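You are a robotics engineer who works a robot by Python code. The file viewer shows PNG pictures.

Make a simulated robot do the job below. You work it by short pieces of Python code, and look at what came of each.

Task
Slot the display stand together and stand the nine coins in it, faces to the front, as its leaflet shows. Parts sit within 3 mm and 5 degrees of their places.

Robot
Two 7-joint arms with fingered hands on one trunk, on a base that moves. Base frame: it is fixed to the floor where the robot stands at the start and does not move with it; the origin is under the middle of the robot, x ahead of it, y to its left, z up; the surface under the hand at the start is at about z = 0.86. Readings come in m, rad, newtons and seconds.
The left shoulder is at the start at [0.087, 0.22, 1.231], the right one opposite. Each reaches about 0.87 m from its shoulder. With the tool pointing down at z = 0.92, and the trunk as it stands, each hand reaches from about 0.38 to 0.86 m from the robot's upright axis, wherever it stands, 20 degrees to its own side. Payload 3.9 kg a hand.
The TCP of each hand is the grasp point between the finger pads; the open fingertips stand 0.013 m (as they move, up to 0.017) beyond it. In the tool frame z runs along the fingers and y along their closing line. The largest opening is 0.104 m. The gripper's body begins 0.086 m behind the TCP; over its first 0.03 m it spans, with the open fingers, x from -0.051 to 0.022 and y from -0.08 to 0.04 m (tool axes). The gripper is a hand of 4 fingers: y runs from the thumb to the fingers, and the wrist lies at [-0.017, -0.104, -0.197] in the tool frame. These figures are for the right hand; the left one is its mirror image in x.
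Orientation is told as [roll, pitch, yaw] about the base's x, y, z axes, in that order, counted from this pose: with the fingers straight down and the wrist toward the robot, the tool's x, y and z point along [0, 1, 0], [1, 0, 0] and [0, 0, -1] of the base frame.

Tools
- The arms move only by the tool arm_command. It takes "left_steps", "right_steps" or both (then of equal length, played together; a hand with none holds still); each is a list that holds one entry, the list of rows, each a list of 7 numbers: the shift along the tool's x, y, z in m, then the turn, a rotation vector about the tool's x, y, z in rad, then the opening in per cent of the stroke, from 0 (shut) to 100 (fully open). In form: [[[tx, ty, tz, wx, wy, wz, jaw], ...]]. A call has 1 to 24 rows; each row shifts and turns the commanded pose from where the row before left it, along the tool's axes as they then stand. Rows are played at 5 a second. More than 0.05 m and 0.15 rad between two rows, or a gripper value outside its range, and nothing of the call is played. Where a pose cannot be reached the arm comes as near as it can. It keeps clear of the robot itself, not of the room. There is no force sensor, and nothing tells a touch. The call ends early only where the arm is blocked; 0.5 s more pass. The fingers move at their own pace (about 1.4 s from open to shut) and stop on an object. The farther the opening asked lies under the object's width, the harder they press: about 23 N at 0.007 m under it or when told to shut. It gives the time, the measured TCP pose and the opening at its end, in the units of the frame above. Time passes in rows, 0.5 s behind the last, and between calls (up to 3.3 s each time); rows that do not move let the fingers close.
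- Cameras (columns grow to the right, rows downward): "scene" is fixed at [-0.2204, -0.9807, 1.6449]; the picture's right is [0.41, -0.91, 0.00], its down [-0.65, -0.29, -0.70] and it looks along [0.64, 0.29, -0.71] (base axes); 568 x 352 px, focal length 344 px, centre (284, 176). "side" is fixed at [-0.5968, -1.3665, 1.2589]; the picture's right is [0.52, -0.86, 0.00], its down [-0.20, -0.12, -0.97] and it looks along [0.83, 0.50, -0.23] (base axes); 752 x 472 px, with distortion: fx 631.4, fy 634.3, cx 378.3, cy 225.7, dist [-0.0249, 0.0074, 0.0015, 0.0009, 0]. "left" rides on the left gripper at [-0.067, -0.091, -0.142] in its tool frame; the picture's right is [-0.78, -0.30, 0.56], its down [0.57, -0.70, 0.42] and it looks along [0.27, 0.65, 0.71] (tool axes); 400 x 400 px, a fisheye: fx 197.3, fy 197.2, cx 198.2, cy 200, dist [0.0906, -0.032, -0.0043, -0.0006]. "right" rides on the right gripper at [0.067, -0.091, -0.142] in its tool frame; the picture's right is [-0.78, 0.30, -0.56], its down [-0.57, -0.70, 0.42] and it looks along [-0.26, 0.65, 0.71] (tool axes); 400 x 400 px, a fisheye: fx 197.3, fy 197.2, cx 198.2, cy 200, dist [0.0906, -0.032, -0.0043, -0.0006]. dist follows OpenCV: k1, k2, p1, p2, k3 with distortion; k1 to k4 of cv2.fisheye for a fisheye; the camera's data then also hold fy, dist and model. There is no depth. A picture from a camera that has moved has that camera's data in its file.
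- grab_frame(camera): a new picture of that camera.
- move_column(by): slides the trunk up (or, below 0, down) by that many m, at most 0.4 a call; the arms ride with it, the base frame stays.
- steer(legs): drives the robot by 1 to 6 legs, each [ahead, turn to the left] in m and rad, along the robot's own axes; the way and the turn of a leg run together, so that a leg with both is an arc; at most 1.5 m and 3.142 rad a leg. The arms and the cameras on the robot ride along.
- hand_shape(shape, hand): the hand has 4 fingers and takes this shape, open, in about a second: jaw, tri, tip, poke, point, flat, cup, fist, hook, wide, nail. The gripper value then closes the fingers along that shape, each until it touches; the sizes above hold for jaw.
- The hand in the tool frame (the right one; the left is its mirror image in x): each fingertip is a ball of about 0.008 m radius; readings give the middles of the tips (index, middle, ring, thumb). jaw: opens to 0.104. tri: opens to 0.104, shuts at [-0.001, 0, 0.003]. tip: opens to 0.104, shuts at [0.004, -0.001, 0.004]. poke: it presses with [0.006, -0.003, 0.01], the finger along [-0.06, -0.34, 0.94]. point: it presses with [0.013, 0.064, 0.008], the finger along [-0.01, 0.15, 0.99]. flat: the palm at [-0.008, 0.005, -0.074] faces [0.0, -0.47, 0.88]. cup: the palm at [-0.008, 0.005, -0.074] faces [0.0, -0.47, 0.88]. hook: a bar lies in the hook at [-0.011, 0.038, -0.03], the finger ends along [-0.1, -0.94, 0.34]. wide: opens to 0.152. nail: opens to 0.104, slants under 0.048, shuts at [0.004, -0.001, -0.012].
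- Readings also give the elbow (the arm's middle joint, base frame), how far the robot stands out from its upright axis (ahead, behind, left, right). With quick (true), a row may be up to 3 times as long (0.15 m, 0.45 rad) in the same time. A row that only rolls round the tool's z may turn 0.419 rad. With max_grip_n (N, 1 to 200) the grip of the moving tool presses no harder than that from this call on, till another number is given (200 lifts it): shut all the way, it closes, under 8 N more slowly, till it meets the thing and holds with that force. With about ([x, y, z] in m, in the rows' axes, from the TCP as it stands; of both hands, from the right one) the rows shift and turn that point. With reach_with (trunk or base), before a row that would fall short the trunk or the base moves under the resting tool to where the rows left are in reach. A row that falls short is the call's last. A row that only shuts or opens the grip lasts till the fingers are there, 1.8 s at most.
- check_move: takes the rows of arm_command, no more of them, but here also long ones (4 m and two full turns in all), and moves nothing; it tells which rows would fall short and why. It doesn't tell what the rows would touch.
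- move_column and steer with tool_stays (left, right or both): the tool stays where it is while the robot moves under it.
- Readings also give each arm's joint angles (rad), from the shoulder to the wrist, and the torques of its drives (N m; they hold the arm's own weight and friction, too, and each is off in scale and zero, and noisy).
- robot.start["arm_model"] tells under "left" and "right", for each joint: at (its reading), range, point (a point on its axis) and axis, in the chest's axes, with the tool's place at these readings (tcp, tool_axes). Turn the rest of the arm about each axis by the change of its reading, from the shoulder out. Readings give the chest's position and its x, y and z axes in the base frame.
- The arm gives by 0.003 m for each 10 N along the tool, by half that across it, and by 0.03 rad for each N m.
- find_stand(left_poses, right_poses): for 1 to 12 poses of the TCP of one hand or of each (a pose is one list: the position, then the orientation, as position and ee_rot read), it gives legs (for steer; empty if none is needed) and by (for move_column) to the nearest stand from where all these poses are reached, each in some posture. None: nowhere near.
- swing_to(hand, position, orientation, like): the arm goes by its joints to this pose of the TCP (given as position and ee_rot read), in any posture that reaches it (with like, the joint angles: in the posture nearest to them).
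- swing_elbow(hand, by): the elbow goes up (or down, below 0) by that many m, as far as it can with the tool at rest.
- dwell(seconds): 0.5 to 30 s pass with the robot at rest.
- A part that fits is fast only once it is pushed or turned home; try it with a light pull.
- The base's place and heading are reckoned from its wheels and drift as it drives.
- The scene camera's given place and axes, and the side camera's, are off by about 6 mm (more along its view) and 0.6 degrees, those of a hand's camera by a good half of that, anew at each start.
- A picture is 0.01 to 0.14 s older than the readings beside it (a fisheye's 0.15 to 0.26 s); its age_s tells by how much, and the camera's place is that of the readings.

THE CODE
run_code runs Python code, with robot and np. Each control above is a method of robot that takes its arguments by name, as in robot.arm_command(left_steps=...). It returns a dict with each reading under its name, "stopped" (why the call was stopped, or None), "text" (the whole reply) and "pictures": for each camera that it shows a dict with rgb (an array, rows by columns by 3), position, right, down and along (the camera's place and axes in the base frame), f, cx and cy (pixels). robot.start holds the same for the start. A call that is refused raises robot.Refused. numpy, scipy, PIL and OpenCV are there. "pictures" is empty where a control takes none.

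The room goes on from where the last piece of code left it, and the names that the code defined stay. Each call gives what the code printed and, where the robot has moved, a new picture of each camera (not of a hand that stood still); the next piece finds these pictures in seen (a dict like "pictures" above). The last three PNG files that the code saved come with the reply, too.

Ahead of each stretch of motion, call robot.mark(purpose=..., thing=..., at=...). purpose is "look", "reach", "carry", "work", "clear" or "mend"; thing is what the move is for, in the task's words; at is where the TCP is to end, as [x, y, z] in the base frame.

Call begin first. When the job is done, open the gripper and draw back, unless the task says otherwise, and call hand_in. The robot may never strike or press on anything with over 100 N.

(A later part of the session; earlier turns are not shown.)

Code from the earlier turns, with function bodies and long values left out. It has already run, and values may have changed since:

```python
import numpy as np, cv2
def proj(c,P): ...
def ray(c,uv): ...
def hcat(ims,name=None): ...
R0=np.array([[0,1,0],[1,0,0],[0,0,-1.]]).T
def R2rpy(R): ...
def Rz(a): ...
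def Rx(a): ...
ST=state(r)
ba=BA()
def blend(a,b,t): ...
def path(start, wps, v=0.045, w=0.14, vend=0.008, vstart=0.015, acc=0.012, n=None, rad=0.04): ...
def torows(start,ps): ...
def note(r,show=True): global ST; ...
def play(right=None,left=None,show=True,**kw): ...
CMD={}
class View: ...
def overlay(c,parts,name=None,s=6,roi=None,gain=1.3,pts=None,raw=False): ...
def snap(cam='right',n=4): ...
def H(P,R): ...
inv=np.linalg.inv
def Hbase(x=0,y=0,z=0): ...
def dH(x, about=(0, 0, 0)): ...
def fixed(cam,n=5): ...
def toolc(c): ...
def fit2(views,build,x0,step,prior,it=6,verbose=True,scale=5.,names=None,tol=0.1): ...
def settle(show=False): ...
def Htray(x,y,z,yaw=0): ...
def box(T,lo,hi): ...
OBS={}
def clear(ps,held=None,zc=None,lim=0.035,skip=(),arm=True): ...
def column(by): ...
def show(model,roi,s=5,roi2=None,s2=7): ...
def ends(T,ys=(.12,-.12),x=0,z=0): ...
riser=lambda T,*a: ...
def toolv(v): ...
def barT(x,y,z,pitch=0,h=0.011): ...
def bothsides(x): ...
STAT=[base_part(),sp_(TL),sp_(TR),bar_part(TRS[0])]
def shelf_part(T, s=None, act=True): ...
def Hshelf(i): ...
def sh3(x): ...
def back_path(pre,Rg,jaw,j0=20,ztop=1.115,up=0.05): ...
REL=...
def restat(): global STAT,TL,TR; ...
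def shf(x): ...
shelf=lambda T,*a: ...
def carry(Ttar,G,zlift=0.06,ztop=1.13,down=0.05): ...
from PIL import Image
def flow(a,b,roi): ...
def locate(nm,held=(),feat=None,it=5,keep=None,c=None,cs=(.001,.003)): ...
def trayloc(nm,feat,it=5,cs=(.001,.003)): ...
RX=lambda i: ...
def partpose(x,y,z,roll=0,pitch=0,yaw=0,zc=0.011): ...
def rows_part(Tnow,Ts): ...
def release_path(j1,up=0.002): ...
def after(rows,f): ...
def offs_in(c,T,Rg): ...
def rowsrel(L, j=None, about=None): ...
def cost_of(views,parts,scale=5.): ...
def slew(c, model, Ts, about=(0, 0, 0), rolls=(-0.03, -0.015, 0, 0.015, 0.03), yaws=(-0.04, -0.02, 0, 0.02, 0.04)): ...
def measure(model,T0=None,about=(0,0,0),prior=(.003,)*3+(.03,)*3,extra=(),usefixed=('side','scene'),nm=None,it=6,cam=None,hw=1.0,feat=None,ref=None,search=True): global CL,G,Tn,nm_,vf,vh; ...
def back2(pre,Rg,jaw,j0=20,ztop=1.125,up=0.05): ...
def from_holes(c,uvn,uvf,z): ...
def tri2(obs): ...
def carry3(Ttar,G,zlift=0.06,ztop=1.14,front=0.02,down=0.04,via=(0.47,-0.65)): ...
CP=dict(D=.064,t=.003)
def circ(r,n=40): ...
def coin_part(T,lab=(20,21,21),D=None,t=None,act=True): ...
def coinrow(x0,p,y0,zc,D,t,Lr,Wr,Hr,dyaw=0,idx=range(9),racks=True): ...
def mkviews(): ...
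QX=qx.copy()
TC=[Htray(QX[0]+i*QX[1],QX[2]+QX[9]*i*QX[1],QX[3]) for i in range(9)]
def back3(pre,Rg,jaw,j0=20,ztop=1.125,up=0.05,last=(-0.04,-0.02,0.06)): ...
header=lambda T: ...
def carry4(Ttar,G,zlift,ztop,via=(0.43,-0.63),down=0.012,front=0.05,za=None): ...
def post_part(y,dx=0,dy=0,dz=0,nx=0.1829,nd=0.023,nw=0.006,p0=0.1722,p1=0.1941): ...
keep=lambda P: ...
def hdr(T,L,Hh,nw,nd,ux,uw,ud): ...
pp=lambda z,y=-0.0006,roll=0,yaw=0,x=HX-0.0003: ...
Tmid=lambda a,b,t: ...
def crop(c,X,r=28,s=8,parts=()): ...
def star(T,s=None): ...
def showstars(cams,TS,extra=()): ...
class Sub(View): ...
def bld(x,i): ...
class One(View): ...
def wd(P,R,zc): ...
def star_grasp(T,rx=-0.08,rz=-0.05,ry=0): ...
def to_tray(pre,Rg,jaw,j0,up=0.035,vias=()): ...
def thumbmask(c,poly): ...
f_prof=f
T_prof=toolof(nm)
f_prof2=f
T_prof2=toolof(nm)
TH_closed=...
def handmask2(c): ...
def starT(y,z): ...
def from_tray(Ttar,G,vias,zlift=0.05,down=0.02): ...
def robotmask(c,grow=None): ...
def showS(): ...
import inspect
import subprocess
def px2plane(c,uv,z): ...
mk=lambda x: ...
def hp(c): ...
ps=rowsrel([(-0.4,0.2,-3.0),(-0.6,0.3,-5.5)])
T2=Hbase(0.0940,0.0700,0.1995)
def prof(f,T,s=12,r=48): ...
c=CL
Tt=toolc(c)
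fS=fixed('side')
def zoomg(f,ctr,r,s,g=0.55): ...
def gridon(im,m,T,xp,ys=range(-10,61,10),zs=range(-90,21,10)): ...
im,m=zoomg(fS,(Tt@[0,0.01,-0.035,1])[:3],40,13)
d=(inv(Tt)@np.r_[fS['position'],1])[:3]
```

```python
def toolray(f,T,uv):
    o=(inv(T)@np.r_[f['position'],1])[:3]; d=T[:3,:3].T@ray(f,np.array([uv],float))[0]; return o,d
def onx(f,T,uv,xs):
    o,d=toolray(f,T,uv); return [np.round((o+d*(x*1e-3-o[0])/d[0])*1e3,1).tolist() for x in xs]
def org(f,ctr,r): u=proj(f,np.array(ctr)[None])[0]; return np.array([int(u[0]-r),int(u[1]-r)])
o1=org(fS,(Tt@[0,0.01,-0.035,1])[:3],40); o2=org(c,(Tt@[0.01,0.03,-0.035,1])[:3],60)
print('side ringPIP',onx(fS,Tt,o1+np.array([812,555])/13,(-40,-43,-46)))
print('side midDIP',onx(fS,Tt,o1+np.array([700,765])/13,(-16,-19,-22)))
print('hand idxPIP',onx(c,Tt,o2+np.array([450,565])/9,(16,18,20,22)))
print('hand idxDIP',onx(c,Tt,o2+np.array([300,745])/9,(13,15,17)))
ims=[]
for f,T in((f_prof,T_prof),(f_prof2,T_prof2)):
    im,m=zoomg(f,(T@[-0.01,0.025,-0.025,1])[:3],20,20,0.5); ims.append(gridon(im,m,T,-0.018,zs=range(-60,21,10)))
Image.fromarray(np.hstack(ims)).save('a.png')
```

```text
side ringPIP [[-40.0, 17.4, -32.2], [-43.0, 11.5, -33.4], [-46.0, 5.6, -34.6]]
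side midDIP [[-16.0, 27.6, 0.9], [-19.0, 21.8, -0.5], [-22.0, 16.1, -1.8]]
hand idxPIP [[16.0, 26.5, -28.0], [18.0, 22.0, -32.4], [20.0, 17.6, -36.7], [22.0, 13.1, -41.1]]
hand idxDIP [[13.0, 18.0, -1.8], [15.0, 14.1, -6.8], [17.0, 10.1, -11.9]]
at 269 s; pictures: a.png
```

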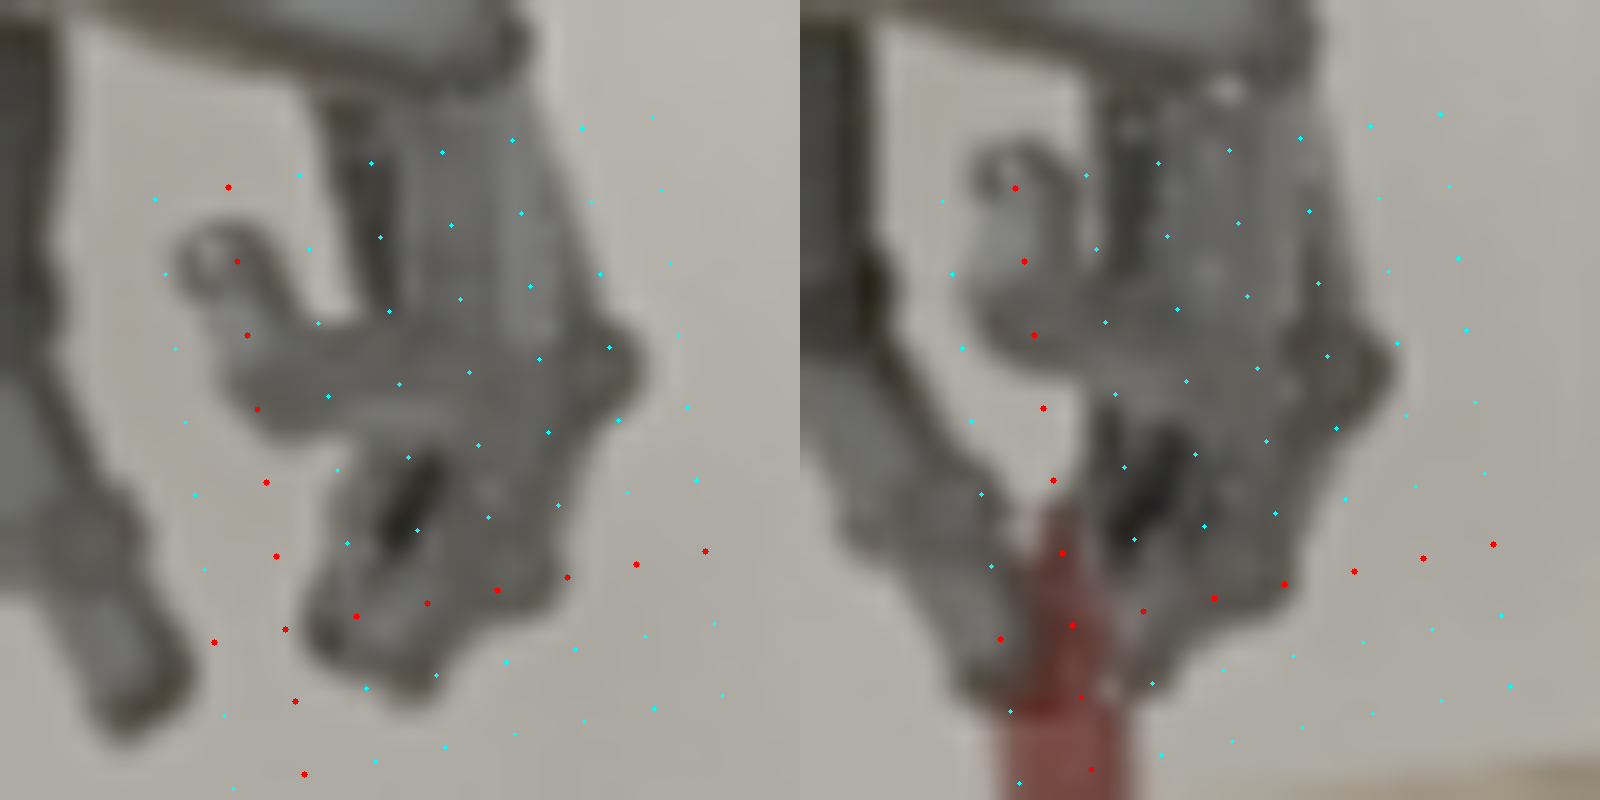

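```python
am=robot.start['arm_model']['right']
print(am.keys() if isinstance(am,dict) else type(am))
J=am['joints'] if 'joints' in am else am
for j in (J if isinstance(J,list) else [J]): print(j)
print([k for k in robot.start.keys()])
print(robot.start['text'][:2500])
for i in (0,2,5,8): print(i,np.round(TC[i][:3,3],4))
P0,R0_,j=CMD['right']
for dz in (0.55,0.7,0.85):
    print(robot.check_move(right_steps=[torows(CMD['right'],[(P0+[0,0,dz],R0_,0)])])['text'][:400])
```

```text
dict_keys(['at', 'range', 'point', 'axis', 'slides', 'tcp', 'tool_axes'])
{'at': [0.02391, 1.1383, 0.71628, 2.21552, 1.31092, -1.81444, 0.34645], 'range': [[-1.15192, 2.96706], [-0.40143, 2.56563], [-2.56563, 2.56563], [0.03491, 2.51327], [-2.86234, 2.86234], [-2.00713, 2.00713], [-3.00197, 3.00197]], 'point': [[0.0698, -0.1533, 0.0001], [0.0703, -0.2229, 0.0001], [0.0717, -0.3016, -0.0362], [0.0971, -0.4934, -0.1027], [0.1744, -0.4839, -0.0208], [0.3263, -0.4653, 0.1638], [0.3595, -0.4653, 0.1199]], 'axis': [[0.0, -0.9553, 0.2957], [-0.9997, -0.0071, -0.023], [0.0161, -0.908, -0.4188], [-0.6699, -0.3207, 0.6696], [0.5836, 0.33, 0.7419], [0.2713, -0.9404, 0.2048], [0.6019, -0.0003, -0.7986]], 'slides': [False, False, False, False, False, False, False], 'tcp': [0.4308, -0.4486, -0.0327], 'tool_axes': [[-0.0002, 1.0, -0.0005], [1.0, 0.0002, 0.0001], [0.0001, -0.0005, -1.0]]}
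['stopped', 'text', 'time', 'left_position', 'left_ee_rot', 'left_width', 'left_shape', 'left_fingertips', 'left_joint angles', 'left_joint torques', 'left_elbow', 'right_position', 'right_ee_rot', 'right_width', 'right_shape', 'right_fingertips', 'right_joint angles', 'right_joint torques', 'right_elbow', 'trunk travel left (down, up)', 'robot x, y, heading', 'stands out', 'chest position', 'chest axes', 'pictures', 'arm_model']
time: 0.0
left_position: [0.5407, -0.0222, 1.1155]
left_ee_rot: [0.0, 0.001, 0.0]
left_width: 0.1035
left_shape: jaw
left_fingertips: [[-0.0121, 0.0592, 0.003], [0.0112, 0.0604, 0.0033], [0.0357, 0.0604, 0.0], [0.0006, -0.0602, 0.0009]]
left_joint angles: [0.984, 0.318, -0.705, 1.972, 0.442, -2.005, 1.107]
left_joint torques: [17.69, -0.22, 7.9, 2.85, -0.85, 0.53, 0.15]
left_elbow: [0.3411, 0.2504, 1.0907]
right_position: [0.4315, -0.4481, 1.1893]
right_ee_rot: [0.002, 0.0, -0.001]
right_width: 0.1033
right_shape: jaw
right_fingertips: [[0.0123, 0.0593, 0.0033], [-0.0112, 0.0599, 0.0045], [-0.0357, 0.0589, -0.0007], [-0.0003, -0.0596, 0.0009]]
right_joint angles: [0.024, 1.138, 0.716, 2.215, 1.311, -1.815, 0.346]
right_joint torques: [8.85, 12.34, 8.53, 1.15, -0.79, 0.71, 0.16]
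right_elbow: [0.0969, -0.4931, 1.1192]
trunk travel left (down, up): [-0.675, 0.265]
robot x, y, heading: [0.0023, -0.0043, 0.002]
stands out: [0.619, 0.235, 0.319, 0.566]
chest position: [0.0006, -0.0019, 1.2214]
chest axes: [[1.0, 0.0, -0.0002], [0.0, 1.0, 0.0002], [0.0002, -0.0002, 1.0]]
0 [ 0.4373 -0.5719  0.8983]
2 [ 0.5053 -0.6014  0.8983]
5 [ 0.6073 -0.6458  0.8983]
8 [ 0.7092 -0.6901  0.8983]
right hand would fall short: row 1 (row 1: joint 1, 6 at its end (1 is at the shoulder); short by 0.042 m and 0.0 rad; another posture of the arm reaches the last pose; with reach_with the robot looks for a place from which the rows are in reach)
right fingertips at the last pose, as now bent (base frame): [[0.422, -0.782, 1.66], [0.421, -0.8, 1.66], [0.405, -0.82, 1.728], [0.406, -0.79, 1.661]]
right hand would fall short: row 1 (row 1: joint 6 at its end (1 is at the shoulder); short by 0.193 m and 0.0 rad; the last pose is in reach with the trunk moved by 0.1 m; with reach_with the robot looks for a place from which the rows are in reach)
right fingertips at the last pose, as now bent (base frame): [[0.422, -0.782, 1.81], [0.422, -0.8, 1.81], [0.405, -0.82, 1.878], [0.406, -0.79, 1.811
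right hand would fall short: row 1 (row 1: joint 1, 6 at its end (1 is at the shoulder); short by 0.341 m and 0.0 rad; no clear posture reaches the last pose from here; with reach_with the robot looks for a place from which the rows are in reach)
right fingertips at the last pose, as now bent (base frame): [[0.422, -0.782, 1.96], [0.422, -0.8, 1.96], [0.405, -0.82, 2.028], [0.406, -0.79, 1.961]]
at 269 s; pictures: scene, side
```

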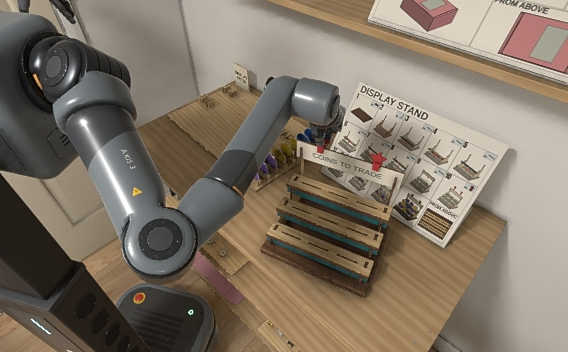

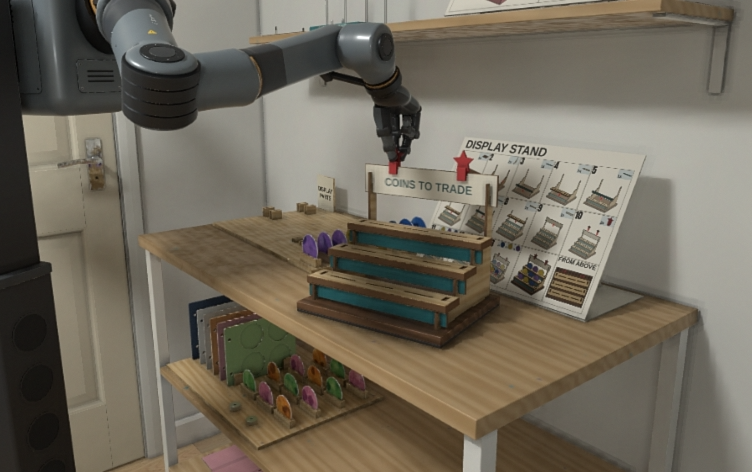

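```python
PINCH=np.array([0.004,-0.001,0.004]); RC=0.0313; DEPTH=0.011
def coin_grasp(T,rx=-0.08,rz=0.0,depth=DEPTH):
    R=T[:3,:3]@R0@Rx(rx)@Rz(rz); return (T@[0,0,RC-depth,1])[:3]-R@PINCH,R
SLX={0:0.0553,1:-0.0049,2:-0.0649}; SLZ={0:0.1112,1:0.0762,2:0.0412}; SLY=(0.0742,0,-0.0742)
def slotT(row,k,h=0.01665): return Hbase(SLX[row],SLY[k],SLZ[row]+h)
def yawR(yaw,rx): return Rz(yaw)@R0@Rx(rx)
print(R2rpy(yawR(0,-0.2)), R2rpy(coin_grasp(TC[8])[1]))
dzv=1.475-ST['chest position'][2]
def vcheck(W):
    ps=[(np.array(p,float)-[0,0,dzv],R,14) for p,R in W]
    t=robot.check_move(right_steps=[torows(CMD['right'],ps)])['text'].split('\n')[0]; print(t); print(np.round([wd(np.array(p,float),R,1.475) for p,R in W],3))
P0,R0_,_=CMD['right']
for i,row,k in((8,0,0),(5,0,2),(0,2,0),(6,2,2)):
    Pg,Rg=coin_grasp(TC[i]); Ps,Rs=coin_grasp(slotT(row,k),rx=-0.25 if row==0 else -0.1); zt=Ps[2]+0.035
    fr=[(Pg+[0,0,0.06],Rg),((0.43,-0.62,zt-0.02),yawR(-0.1,-0.08)),((Ps[0]-0.02,-0.68,zt),yawR(0.1,-0.1)),((Ps[0]-0.015,-0.77,zt),yawR(0,-0.12))]
    W=[(P0+[0,0,dzv],R0_),((0.55,-0.74,1.15),yawR(-0.2,-0.08)),(Pg+[0,0,0.04],Rg),(Pg,Rg)]+fr+[(Ps+[-0.01,0,0.03],Rs),(Ps,Rs)]+fr[::-1]
    print(i,row,k); vcheck(W)
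```

```text
[ 0.  -0.2  0. ] [ 0.     -0.08   -0.4081]
8 0 0
every row is in reach
[0.376 0.421 0.602 0.625 0.592 0.342 0.342 0.398 0.415 0.436 0.398 0.342 0.342 0.592]
5 0 2
every row is in reach
[0.376 0.421 0.513 0.54  0.501 0.342 0.339 0.396 0.534 0.55  0.396 0.339 0.342 0.501]
0 2 0
every row is in reach
[0.376 0.421 0.391 0.426 0.374 0.396 0.376 0.428 0.433 0.455 0.428 0.376 0.396 0.374]
6 2 2
every row is in reach
[0.376 0.421 0.542 0.568 0.53  0.396 0.376 0.429 0.548 0.566 0.429 0.376 0.396 0.53 ]
at 269 s; pictures: scene, side
```

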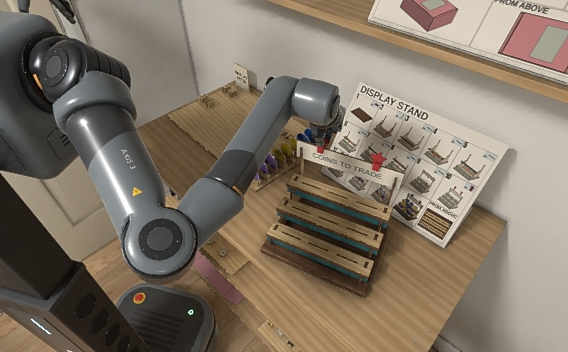

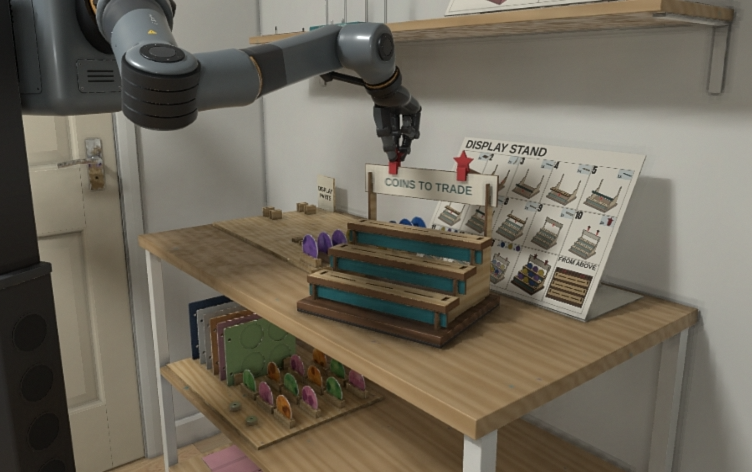

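```python
rp=release_path(16,up=0.001)
robot.mark(purpose='clear',thing='second red star',at=list(map(float,rp[-1][0]+[0,0,0.103])))
r=play(right=rp,show=False)
column(0.103)
nm=snap(); cLeaf=ba.cam(nm)
Pg,Rg=coin_grasp(TC[8]); pre=Pg+[0,0,0.036]
robot.mark(purpose='reach',thing='blue coin',at=list(map(float,Pg)))
r=robot.hand_shape(shape='tip',hand='right'); note(r)
CMD['right']=(CMD['right'][0],CMD['right'][1],100)
P0,R0_,_=CMD['right']
ps=path(CMD['right'],[(np.array([0.56,-0.72,1.10]),blend((P0,R0_,0),(pre,Rg,0),.55)[1],30,None,0.08),(pre+[-0.012,0.004,0.02],Rg,14,None,0.03),(pre,Rg,14)])
for p in ps: print(np.round(p[0],3),round(p[2]))
clear(ps)
print(robot.check_move(right_steps=[torows(CMD['right'],ps)])['text'])
hcat([crop(fixed('side'),(T2@[0,0,.02,1])[:3],28,13,STAT),crop(fixed('scene'),(T2@[0,0,.02,1])[:3],18,15,STAT)],'b.png')
```

```text
right t 272.5 pos [ 0.4147 -0.7895  1.2185] rpy [0.004, -0.095, 0.012] w 0.0158 | off mm [-1.9  3.4  0.9] mrad [1.4 2.3 1. ]
   q [-0.859, 0.749, 0.843, 2.262, 1.208, -1.045, -0.059] elbow [-0.041, -0.7051, 1.3432] chest 1.4656 tau [-2.82, 8.93, 11.11, 3.17, -0.69, 0.68, 0.18]
   tips [[0.0073, 0.0166, 0.0037], [-0.0116, 0.0154, 0.0041], [-0.0299, -0.007, -0.0544], [-0.0004, -0.0174, 0.0028]]
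right t 273.4 pos [ 0.4147 -0.7895  1.2189] rpy [0.002, -0.095, 0.012] w 0.0968 | off mm [-1.9  3.4  1.3] mrad [-0.6  2.3  0.8]
   q [-0.859, 0.749, 0.843, 2.262, 1.208, -1.045, -0.059] elbow [-0.041, -0.7051, 1.3432] chest 1.4656 tau [-2.19, 8.34, 10.74, 2.98, -0.76, 0.75, 0.16]
   tips [[0.0116, 0.0567, 0.0034], [-0.011, -0.0041, -0.0411], [-0.0299, -0.007, -0.0544], [-0.0001, -0.0586, 0.0023]]
[ 0.43  -0.786  1.206] 93
[ 0.451 -0.775  1.189] 83
[ 0.48  -0.761  1.166] 69
[ 0.51  -0.746  1.141] 55
[ 0.54  -0.732  1.116] 42
[ 0.571 -0.72   1.09 ] 32
[ 0.601 -0.711  1.063] 26
[ 0.632 -0.704  1.036] 22
[ 0.663 -0.697  1.009] 18
[ 0.687 -0.692  0.987] 15
[ 0.702 -0.692  0.969] 14
[ 0.708 -0.694  0.959] 14
rows 12 near: {'wrist/wallshelf': (30, 7), 'hand/leaflet': (30, 9), 'hand/coinsA': (16, 12), 'hand/coinsB': (26, 12)}
   min wrist-shoulder 0.376 max 0.599
every row is in reach
right fingertips at the last pose, as now bent (base frame): [[0.764, -0.702, 0.96], [0.695, -0.697, 1.003], [0.684, -0.713, 1.012], [0.651, -0.667, 0.953]]
at 274 s; pictures: scene, right, left, side, b.png
```

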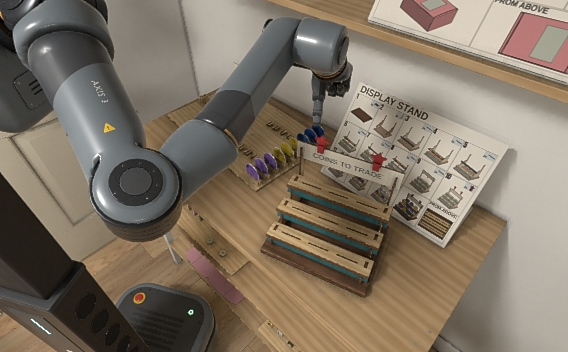

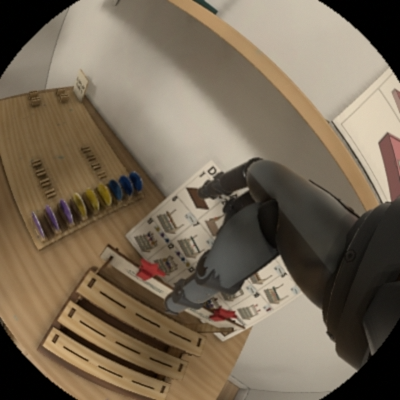

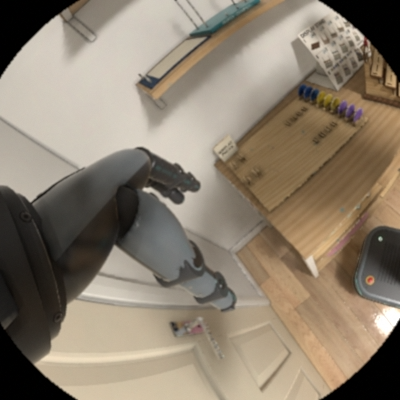

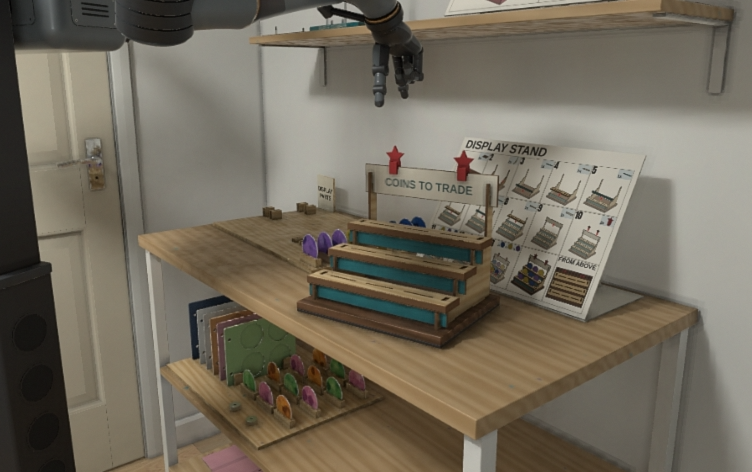

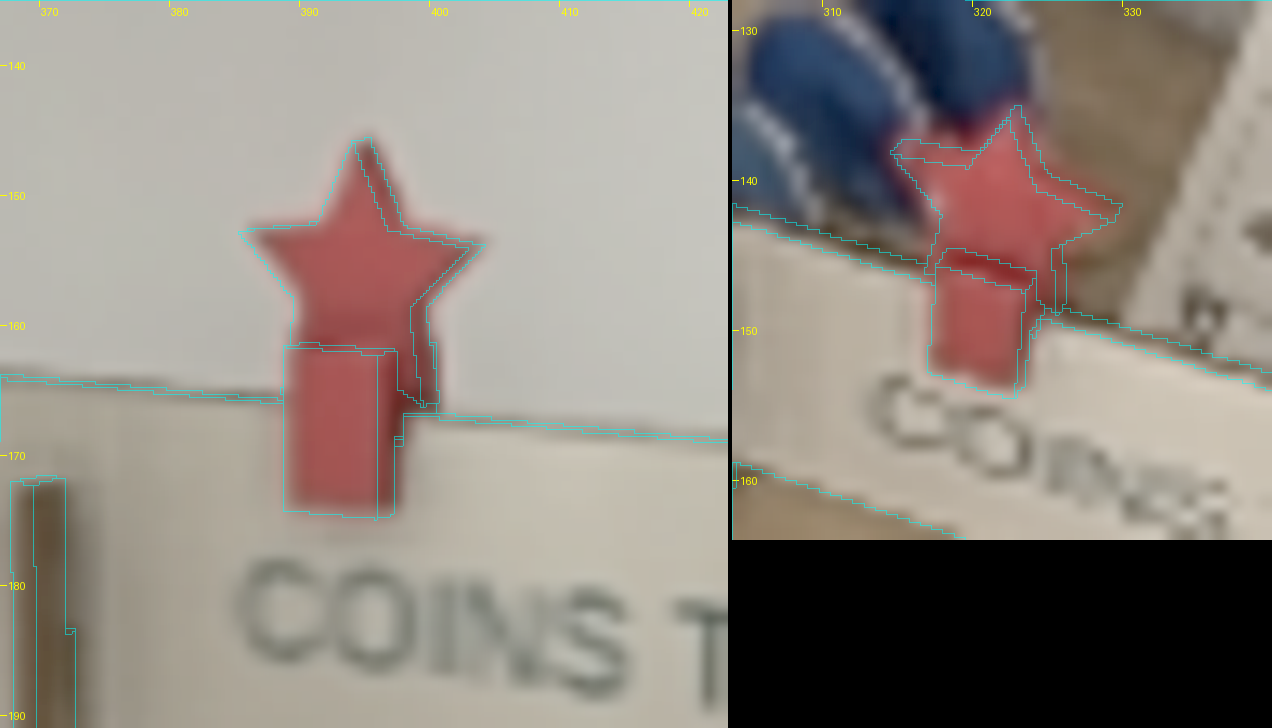

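```python
r=play(right=ps); settle()
nm=snap(); c=ba.cam(nm)
overlay(c,coinrow(*QX),'a.png',s=6,roi=(90,190,290,400),gain=1.5)
Tt=toolc(c); fS=fixed('side')
im,m=zoomg(fS,(Tt@[0,0.01,-0.035,1])[:3],40,13); Image.fromarray(gridon(im,m,Tt,0.008)).save('b.png')
```

```text
right t 279.0 pos [ 0.7062 -0.6913  0.9587] rpy [0.003, -0.078, -0.408] w 0.0145 | off mm [-2.   2.7  0. ] mrad [3.5 0.6 0.3]
   q [0.295, 0.51, -0.105, 1.0, 0.084, -0.689, 0.717] elbow [0.2564, -0.6022, 1.2351] chest 1.4656 tau [16.43, 9.3, 5.64, 5.51, -1.08, 0.68, 0.19]
   tips [[0.0079, 0.0138, 0.0039], [-0.0109, -0.0033, -0.0458], [-0.0299, -0.007, -0.0544], [-0.0006, -0.0156, 0.0027]]
at 279 s; pictures: scene, right, side, a.png, b.png
```

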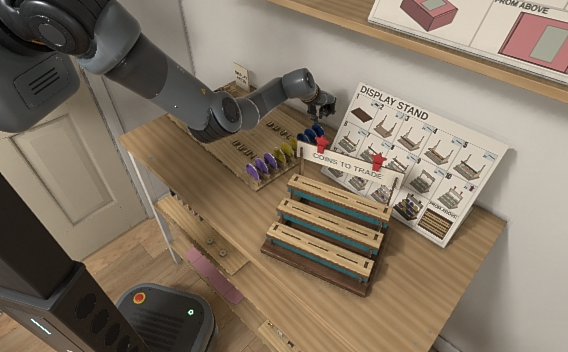

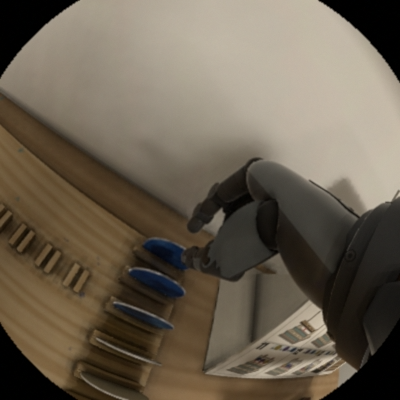

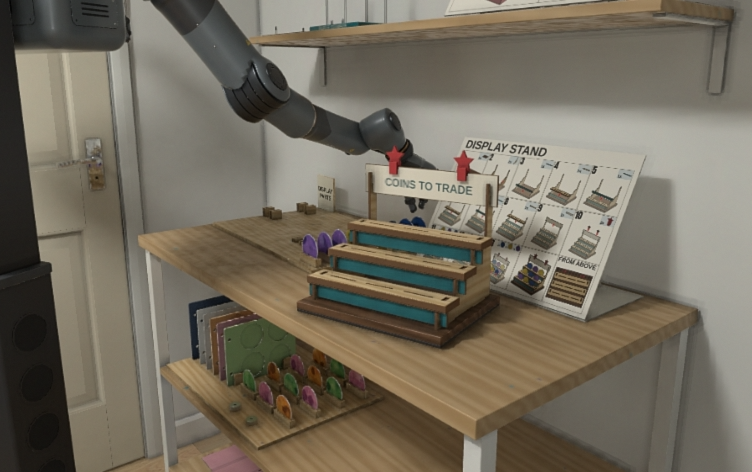

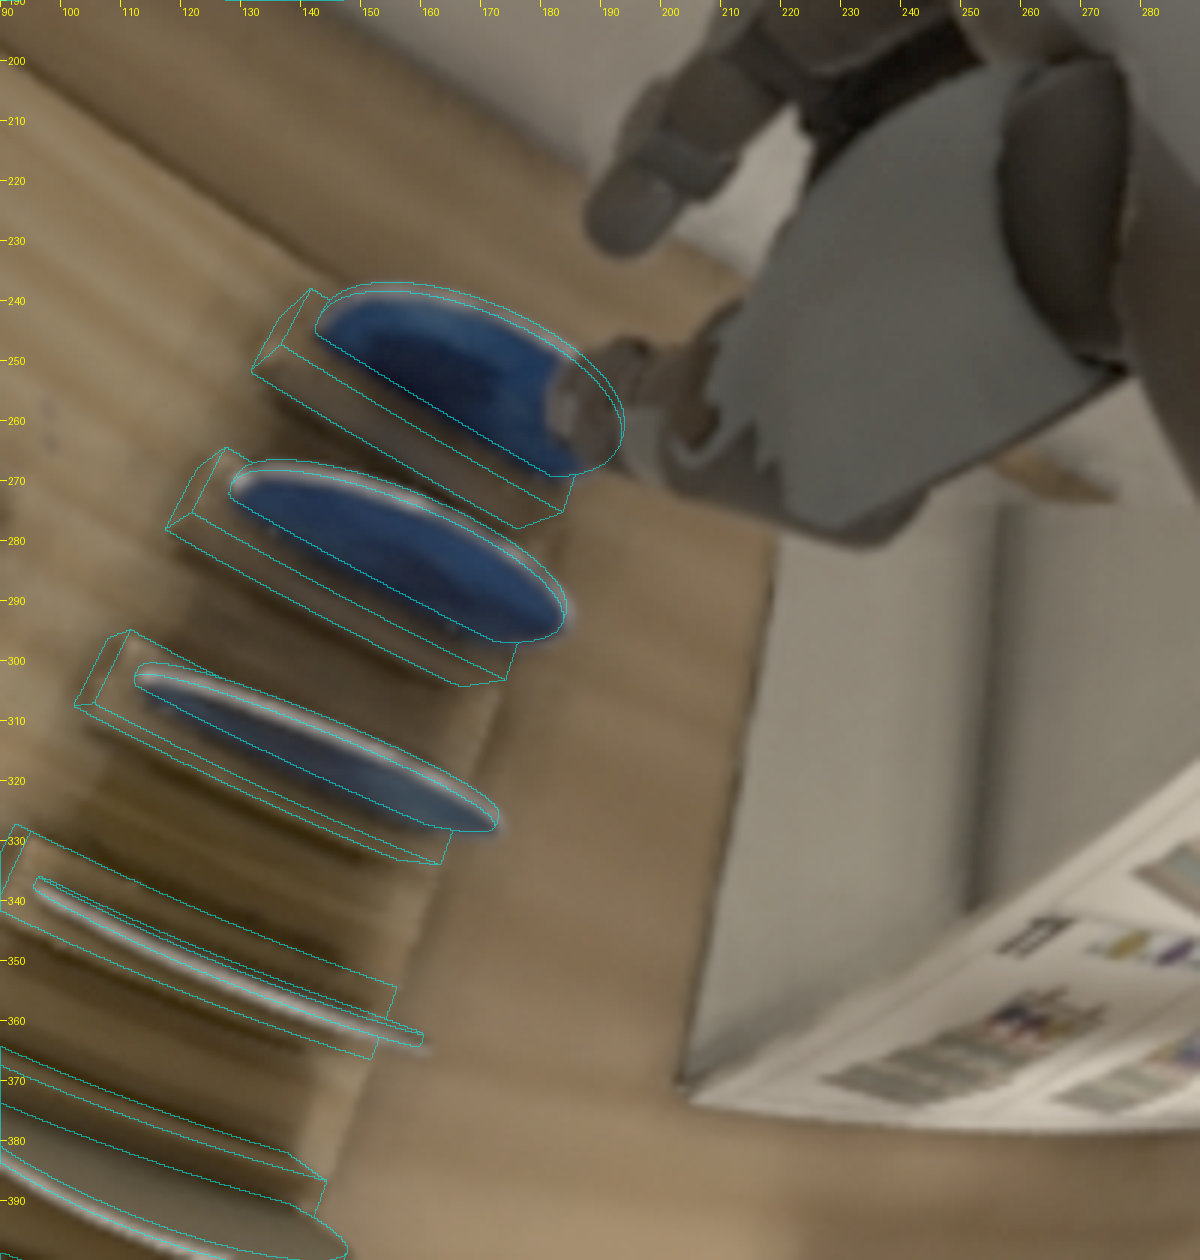

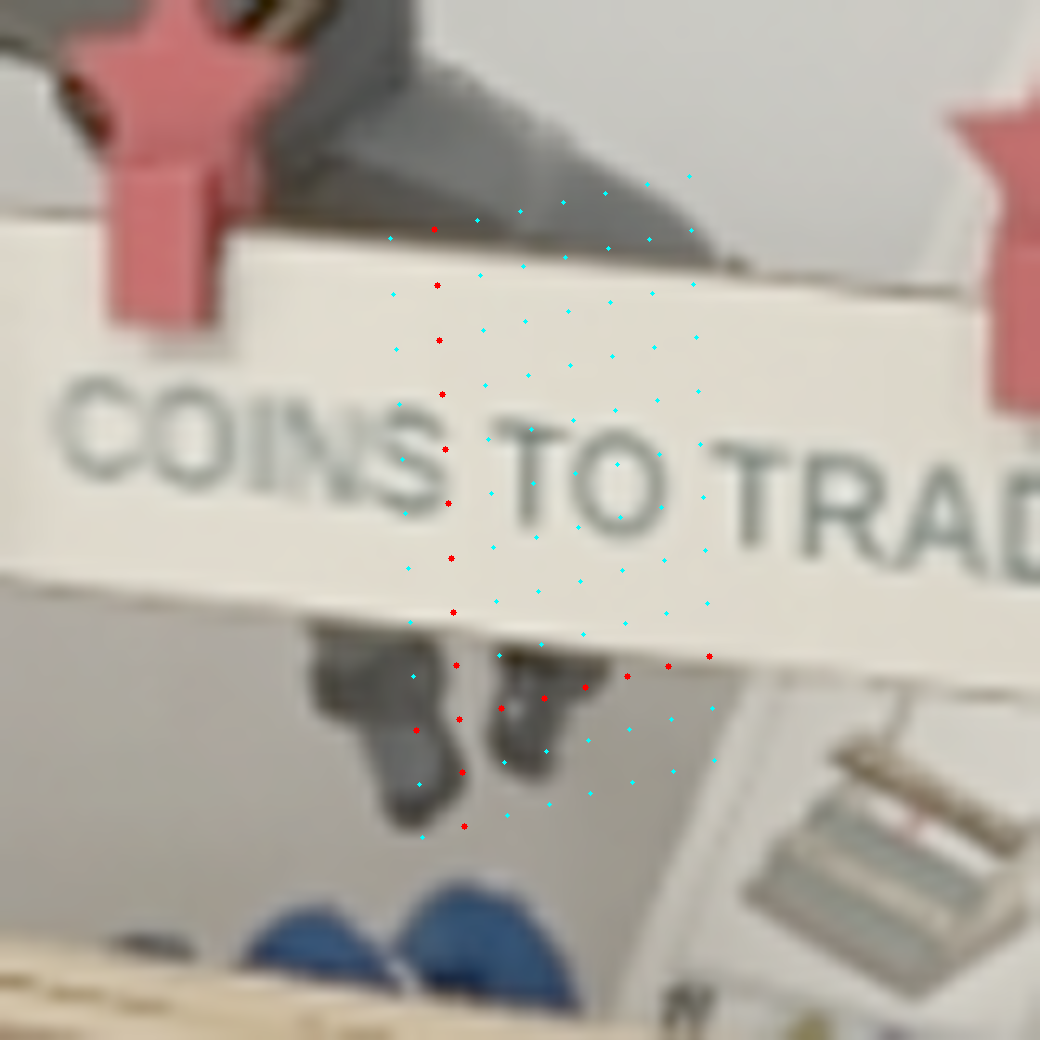

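```python
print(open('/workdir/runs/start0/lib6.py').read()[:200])
print(subprocess.run("grep -n -A34 'class View' /workdir/runs/start0/lib*.py | cut -d- -f3- | tail -45; grep -n -A16 'def fit2' /workdir/runs/start0/lib*.py | cut -d- -f3- | tail -20;  grep -n -A8 'def handmask' /workdir/runs/start0/lib*.py | cut -d- -f3-; grep -n -A12 'def locate' /workdir/runs/start0/lib*.py | cut -d- -f3-|tail -14; grep -n -A8 'def robotmask' /workdir/runs/start0/lib*.py | cut -d- -f3-|tail -10;grep -n -A10 'def play' /workdir/runs/start0/lib*.py | cut -d- -f3-|tail -12",shell=True,capture_output=True,text=True).stdout)
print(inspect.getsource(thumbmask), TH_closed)
```

```text
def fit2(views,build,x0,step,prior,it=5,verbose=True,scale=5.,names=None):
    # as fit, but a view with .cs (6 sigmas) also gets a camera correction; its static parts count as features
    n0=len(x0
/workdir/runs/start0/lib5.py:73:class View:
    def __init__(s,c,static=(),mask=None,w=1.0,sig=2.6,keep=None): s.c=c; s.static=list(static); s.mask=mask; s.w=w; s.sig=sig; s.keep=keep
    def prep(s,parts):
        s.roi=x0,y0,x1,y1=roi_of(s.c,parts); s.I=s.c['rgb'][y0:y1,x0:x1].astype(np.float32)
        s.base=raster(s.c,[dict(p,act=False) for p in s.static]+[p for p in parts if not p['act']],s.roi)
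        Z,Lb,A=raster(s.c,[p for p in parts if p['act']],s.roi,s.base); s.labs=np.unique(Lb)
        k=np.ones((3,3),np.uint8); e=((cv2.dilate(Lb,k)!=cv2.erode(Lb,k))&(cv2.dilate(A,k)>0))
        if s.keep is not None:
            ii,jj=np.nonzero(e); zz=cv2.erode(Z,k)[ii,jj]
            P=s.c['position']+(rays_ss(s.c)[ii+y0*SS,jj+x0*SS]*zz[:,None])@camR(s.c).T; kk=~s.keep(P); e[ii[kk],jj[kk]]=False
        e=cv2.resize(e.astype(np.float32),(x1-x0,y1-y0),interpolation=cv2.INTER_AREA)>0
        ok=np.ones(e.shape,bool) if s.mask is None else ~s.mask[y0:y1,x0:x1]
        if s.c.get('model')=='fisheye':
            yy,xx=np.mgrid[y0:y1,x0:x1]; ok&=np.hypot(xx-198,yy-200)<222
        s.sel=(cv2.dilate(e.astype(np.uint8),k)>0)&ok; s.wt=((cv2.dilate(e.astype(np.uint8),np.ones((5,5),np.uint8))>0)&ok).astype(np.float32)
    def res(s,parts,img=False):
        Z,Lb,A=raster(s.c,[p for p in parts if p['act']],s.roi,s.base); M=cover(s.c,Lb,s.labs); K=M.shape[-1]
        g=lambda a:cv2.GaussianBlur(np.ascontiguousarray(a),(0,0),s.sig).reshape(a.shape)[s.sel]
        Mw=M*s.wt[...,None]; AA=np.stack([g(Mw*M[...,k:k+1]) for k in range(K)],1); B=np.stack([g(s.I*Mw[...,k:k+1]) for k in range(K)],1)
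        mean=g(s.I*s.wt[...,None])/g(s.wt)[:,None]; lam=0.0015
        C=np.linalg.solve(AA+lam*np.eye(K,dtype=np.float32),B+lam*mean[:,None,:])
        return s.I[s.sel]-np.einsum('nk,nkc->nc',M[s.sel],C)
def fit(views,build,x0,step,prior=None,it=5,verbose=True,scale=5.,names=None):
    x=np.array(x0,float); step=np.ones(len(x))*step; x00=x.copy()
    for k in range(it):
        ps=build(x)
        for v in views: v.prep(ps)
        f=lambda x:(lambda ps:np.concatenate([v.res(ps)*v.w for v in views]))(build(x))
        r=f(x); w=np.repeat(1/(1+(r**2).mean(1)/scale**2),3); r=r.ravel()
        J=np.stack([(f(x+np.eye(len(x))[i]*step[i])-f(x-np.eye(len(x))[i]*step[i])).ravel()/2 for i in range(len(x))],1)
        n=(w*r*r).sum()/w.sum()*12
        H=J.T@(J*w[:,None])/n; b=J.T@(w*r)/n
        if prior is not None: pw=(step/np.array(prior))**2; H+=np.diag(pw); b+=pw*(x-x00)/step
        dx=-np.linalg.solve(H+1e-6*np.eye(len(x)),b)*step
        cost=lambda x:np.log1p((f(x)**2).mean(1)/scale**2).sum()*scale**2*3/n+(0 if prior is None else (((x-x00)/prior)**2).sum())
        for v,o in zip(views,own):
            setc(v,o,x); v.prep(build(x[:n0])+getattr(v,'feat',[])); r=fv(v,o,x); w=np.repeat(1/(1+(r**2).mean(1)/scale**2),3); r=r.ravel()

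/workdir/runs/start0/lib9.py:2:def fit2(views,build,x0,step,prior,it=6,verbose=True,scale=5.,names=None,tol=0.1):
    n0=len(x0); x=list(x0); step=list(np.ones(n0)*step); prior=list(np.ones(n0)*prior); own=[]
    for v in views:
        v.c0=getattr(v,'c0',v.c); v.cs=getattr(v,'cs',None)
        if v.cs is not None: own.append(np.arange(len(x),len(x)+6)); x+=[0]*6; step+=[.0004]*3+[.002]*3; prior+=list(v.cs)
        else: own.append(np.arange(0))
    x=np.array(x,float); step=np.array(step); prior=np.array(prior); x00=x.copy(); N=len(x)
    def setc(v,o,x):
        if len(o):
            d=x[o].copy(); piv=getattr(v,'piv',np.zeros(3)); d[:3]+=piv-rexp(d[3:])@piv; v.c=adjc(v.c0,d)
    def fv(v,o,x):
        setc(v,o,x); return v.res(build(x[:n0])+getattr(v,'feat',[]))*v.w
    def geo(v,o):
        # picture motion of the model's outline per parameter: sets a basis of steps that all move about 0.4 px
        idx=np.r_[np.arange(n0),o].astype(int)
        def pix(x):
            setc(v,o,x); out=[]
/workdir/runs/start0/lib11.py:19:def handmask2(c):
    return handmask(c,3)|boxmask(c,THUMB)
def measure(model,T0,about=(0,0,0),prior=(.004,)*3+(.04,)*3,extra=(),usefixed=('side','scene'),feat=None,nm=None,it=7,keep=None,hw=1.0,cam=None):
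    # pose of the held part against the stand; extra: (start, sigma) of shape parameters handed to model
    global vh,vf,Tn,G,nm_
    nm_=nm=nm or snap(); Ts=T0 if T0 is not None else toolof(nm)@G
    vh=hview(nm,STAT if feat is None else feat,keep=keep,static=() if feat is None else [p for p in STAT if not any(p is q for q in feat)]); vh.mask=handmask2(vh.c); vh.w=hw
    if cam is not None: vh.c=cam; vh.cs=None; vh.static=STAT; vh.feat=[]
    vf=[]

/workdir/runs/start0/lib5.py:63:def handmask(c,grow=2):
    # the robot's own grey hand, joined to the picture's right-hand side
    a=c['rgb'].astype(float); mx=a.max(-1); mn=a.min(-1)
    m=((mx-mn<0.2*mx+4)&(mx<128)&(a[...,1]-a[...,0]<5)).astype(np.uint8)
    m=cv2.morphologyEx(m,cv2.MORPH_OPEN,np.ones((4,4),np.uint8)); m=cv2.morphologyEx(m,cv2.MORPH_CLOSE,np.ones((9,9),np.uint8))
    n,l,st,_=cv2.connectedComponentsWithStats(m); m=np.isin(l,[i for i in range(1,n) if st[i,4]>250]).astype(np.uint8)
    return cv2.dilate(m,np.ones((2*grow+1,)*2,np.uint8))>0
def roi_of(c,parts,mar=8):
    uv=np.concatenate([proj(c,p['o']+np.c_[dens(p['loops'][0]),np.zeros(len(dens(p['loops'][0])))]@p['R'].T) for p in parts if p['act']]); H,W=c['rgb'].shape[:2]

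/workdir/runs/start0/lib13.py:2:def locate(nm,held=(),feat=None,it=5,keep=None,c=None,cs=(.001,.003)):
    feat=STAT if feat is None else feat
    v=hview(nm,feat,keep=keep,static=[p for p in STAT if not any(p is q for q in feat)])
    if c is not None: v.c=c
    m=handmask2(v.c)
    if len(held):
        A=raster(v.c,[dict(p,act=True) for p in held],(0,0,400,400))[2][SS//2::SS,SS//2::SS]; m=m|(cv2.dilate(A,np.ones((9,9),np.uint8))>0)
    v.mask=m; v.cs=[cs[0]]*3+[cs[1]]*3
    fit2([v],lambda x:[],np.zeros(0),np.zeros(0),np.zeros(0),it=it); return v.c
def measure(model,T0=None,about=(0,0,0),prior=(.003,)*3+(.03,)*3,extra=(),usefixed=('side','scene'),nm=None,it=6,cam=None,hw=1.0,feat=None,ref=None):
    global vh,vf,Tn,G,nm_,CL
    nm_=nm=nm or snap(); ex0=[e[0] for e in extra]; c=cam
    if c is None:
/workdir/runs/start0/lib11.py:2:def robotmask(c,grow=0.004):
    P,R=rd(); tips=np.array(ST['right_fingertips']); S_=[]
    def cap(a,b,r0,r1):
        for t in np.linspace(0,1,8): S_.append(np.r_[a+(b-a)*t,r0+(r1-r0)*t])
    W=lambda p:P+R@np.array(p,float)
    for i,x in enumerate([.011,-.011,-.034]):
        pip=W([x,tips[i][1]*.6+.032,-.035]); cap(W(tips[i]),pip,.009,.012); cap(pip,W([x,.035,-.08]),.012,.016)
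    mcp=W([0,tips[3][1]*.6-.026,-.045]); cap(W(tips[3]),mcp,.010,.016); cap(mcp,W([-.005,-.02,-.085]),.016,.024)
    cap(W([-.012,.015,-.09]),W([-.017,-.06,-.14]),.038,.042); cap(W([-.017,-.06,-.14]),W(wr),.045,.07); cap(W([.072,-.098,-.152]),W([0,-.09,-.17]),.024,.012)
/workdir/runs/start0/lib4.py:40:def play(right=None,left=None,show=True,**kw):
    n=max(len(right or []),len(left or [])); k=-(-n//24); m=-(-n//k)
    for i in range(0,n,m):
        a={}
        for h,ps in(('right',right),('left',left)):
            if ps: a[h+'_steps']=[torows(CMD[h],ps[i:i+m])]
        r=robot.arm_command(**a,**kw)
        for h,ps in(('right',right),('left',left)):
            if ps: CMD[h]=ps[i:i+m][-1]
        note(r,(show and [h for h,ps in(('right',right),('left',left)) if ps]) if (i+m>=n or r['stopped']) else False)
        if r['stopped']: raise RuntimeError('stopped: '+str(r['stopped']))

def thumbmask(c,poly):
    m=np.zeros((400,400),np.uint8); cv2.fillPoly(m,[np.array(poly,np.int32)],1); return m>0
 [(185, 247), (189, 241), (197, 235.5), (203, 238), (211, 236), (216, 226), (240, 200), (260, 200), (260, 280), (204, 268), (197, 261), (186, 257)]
at 279 s; pictures: none, as the robot has not moved
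```

```python
BODY=[(186,226),(190,215),(193,204),(200,199),(205,190),(210,182),(220,178),(244,162),(255,155),(285,160),(310,176),(360,207),(400,195),(400,400),(360,400),(340,365),(319,312),(293,282),(277,257),(246,276),(234,284),(215,280)]
POLY_open=BODY+[(200,275),(186,270),(179,262),(179,252),(186,247),(196,244),(204,246),(211,238),(213,226),(204,227),(199,235),(190,235)]
POLY_closed=[(187,229),(188,221),(190,211)]+BODY[2:-3]+[(246,272),(234,279),(215,274),(204,270),(196,262),(185,258),(183,247),(188,240),(192,237)]
MOPEN=thumbmask(None,POLY_open); MCLOSED=thumbmask(None,POLY_closed)
PRESENT=list(range(9))
def racks(idx): return [p for i in idx for p in coinrow(*QX,idx=[i])[1:]]
def rowfit(c,i,mask=None,ind=True,verbose=True):
    global Tc,vr
    idx=[k for k in range(9) if abs(k-i)<=2]; q=np.array(QX,float)
    def poses(x): 
        return {k:H(Htray(0,0,0)[:3,:3]@x[:3],np.eye(3))@TC[k]@(dH([x[3]*0,x[4],0,0,x[3],x[5]],(0,0,-RC)) if k==i else np.eye(4)) for k in idx}
    def build(x):
        Ps=poses(x); sh=Htray(0,0,0)[:3,:3]@x[:3]
        return [coin_part(Ps[k],(20+2*(k%2),21,21)) for k in idx if k in PRESENT]+[dict(p,o=p['o']+sh) for p in racks(idx)]
    vr=View(c,[],mask=MOPEN if mask is None else mask)
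    x,sd=fit2([vr],build,np.zeros(6),[.0004]*3+[.006,.0004,.005],[.003,.003,.003,.03,.0015,.02],it=8,verbose=verbose)
    Tc=poses(x)[i]; return x,build(x)
x,parts=rowfit(c,8)
overlay(c,parts,'a.png',s=8,roi=(100,205,240,345),gain=1.6)
print(np.round(TC[8][:3,3],4),np.round(Tc[:3,3],4))
off=offs_in(c,Tc,Rg); print(off*1e3)
```

```text
it 6 rms [2.8] -0.90(0.05) -0.64(0.10) 0.55(0.19) -1.63(3.67) 0.31(0.34) 14.30(9.69)
[ 0.7092 -0.6901  0.8983] [ 0.7082 -0.69    0.8989]
tool in part frame: seen [-1.53 -1.78 60.11  0.93  0.42  0.07]  cmd [ 1.67 -3.69 59.82  0.    0.   -0.  ]
[-3.2033  1.9131  0.2962]
at 279 s; pictures: a.png
```

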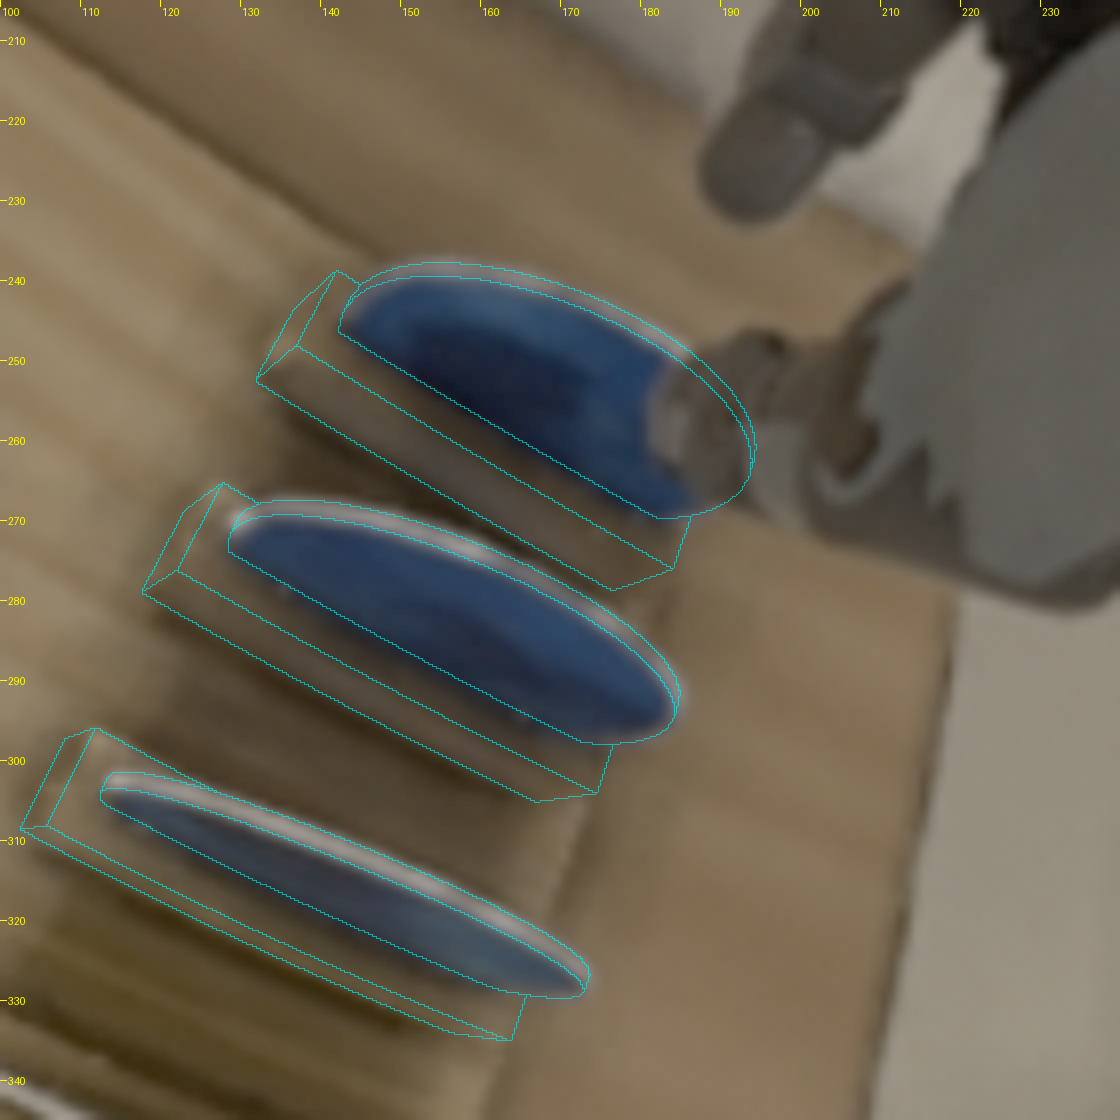

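```python
PINCH=np.array([0.0033,-0.001,0.0036]); DEPTH=0.0095; RZ=0.44; RX=-0.065
def coin_grasp(T,rx=None,rz=None,depth=None):
    R=T[:3,:3]@R0@Rx(RX if rx is None else rx)@Rz(RZ if rz is None else rz); return (T@[0,0,RC-(depth or DEPTH),1])[:3]-R@PINCH,R
Tg=H(Tc[:3,3],TC[8][:3,:3]); Pg,Rg=coin_grasp(Tg)
Pc=Pg-Tg[:3,:3]@np.array([-0.0028,0.0019,0.0003])
P0,R0_,_=CMD['right']
ps=path(CMD['right'],[(Pc+[0,0,0.022],Rg,11,None,0.004),(Pc,Rg,11)],v=0.014)
for p in ps: print(np.round(p[0],4),np.round(R2rpy(p[1]),3),round(p[2]))
clear(ps)
t=robot.check_move(right_steps=[torows(CMD['right'],ps)])['text']; print(t)
if t.startswith('every'):
    r=play(right=ps); settle()
    nm=snap(); c=ba.cam(nm); x,parts=rowfit(c,8)
    overlay(c,parts,'a.png',s=8,roi=(120,185,260,325),gain=1.6)
    Tg=H(Tc[:3,3],TC[8][:3,:3]); print('pinch in coin',np.round((inv(Tg)@toolc(c)@np.r_[PINCH,1])[:3]*1e3,1),' want z',(RC-DEPTH)*1e3)
```

```text
[ 0.7082 -0.6945  0.9549] [ 0.009 -0.075 -0.54 ] 13
[ 0.7081 -0.695   0.951 ] [ 0.018 -0.069 -0.672] 12
[ 0.708  -0.6955  0.9472] [ 0.025 -0.062 -0.804] 11
[ 0.708  -0.6957  0.9356] [ 0.028 -0.059 -0.849] 11
[ 0.708  -0.6957  0.9239] [ 0.028 -0.059 -0.849] 11
rows 5 near: {'hand/wall': (34, 2), 'hand/coinsA': (-18, 5), 'hand/coinsB': (-8, 5)}
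   min wrist-shoulder 0.6 max 0.626
every row is in reach
right fingertips at the last pose, as now bent (base frame): [[0.721, -0.697, 0.921], [0.693, -0.696, 0.97], [0.676, -0.705, 0.977], [0.695, -0.68, 0.92]]
right t 280.8 pos [ 0.7067 -0.6918  0.9256] rpy [0.026, -0.056, -0.849] w 0.0113 | off mm [-1.3  3.9  1.7] mrad [ 1.   3.1 -0.2]
   q [0.459, 0.38, -0.054, 0.665, -0.297, -0.766, 1.279] elbow [0.2963, -0.5545, 1.2399] chest 1.4656 tau [18.47, 8.37, 2.61, 5.45, -1.1, 0.39, 0.17]
   tips [[0.0072, 0.0129, 0.0036], [-0.0109, -0.0033, -0.0458], [-0.0299, -0.007, -0.0544], [-0.0003, -0.0153, 0.0028]]
it 8 rms [3.4] 0.49(0.04) 1.33(0.21) -0.37(0.34) 0.76(5.65) -0.72(0.50) -8.85(11.97)
pinch in coin [-2.2 -0.1 23. ]  want z 21.8
at 281 s; pictures: scene, right, side, a.png
```

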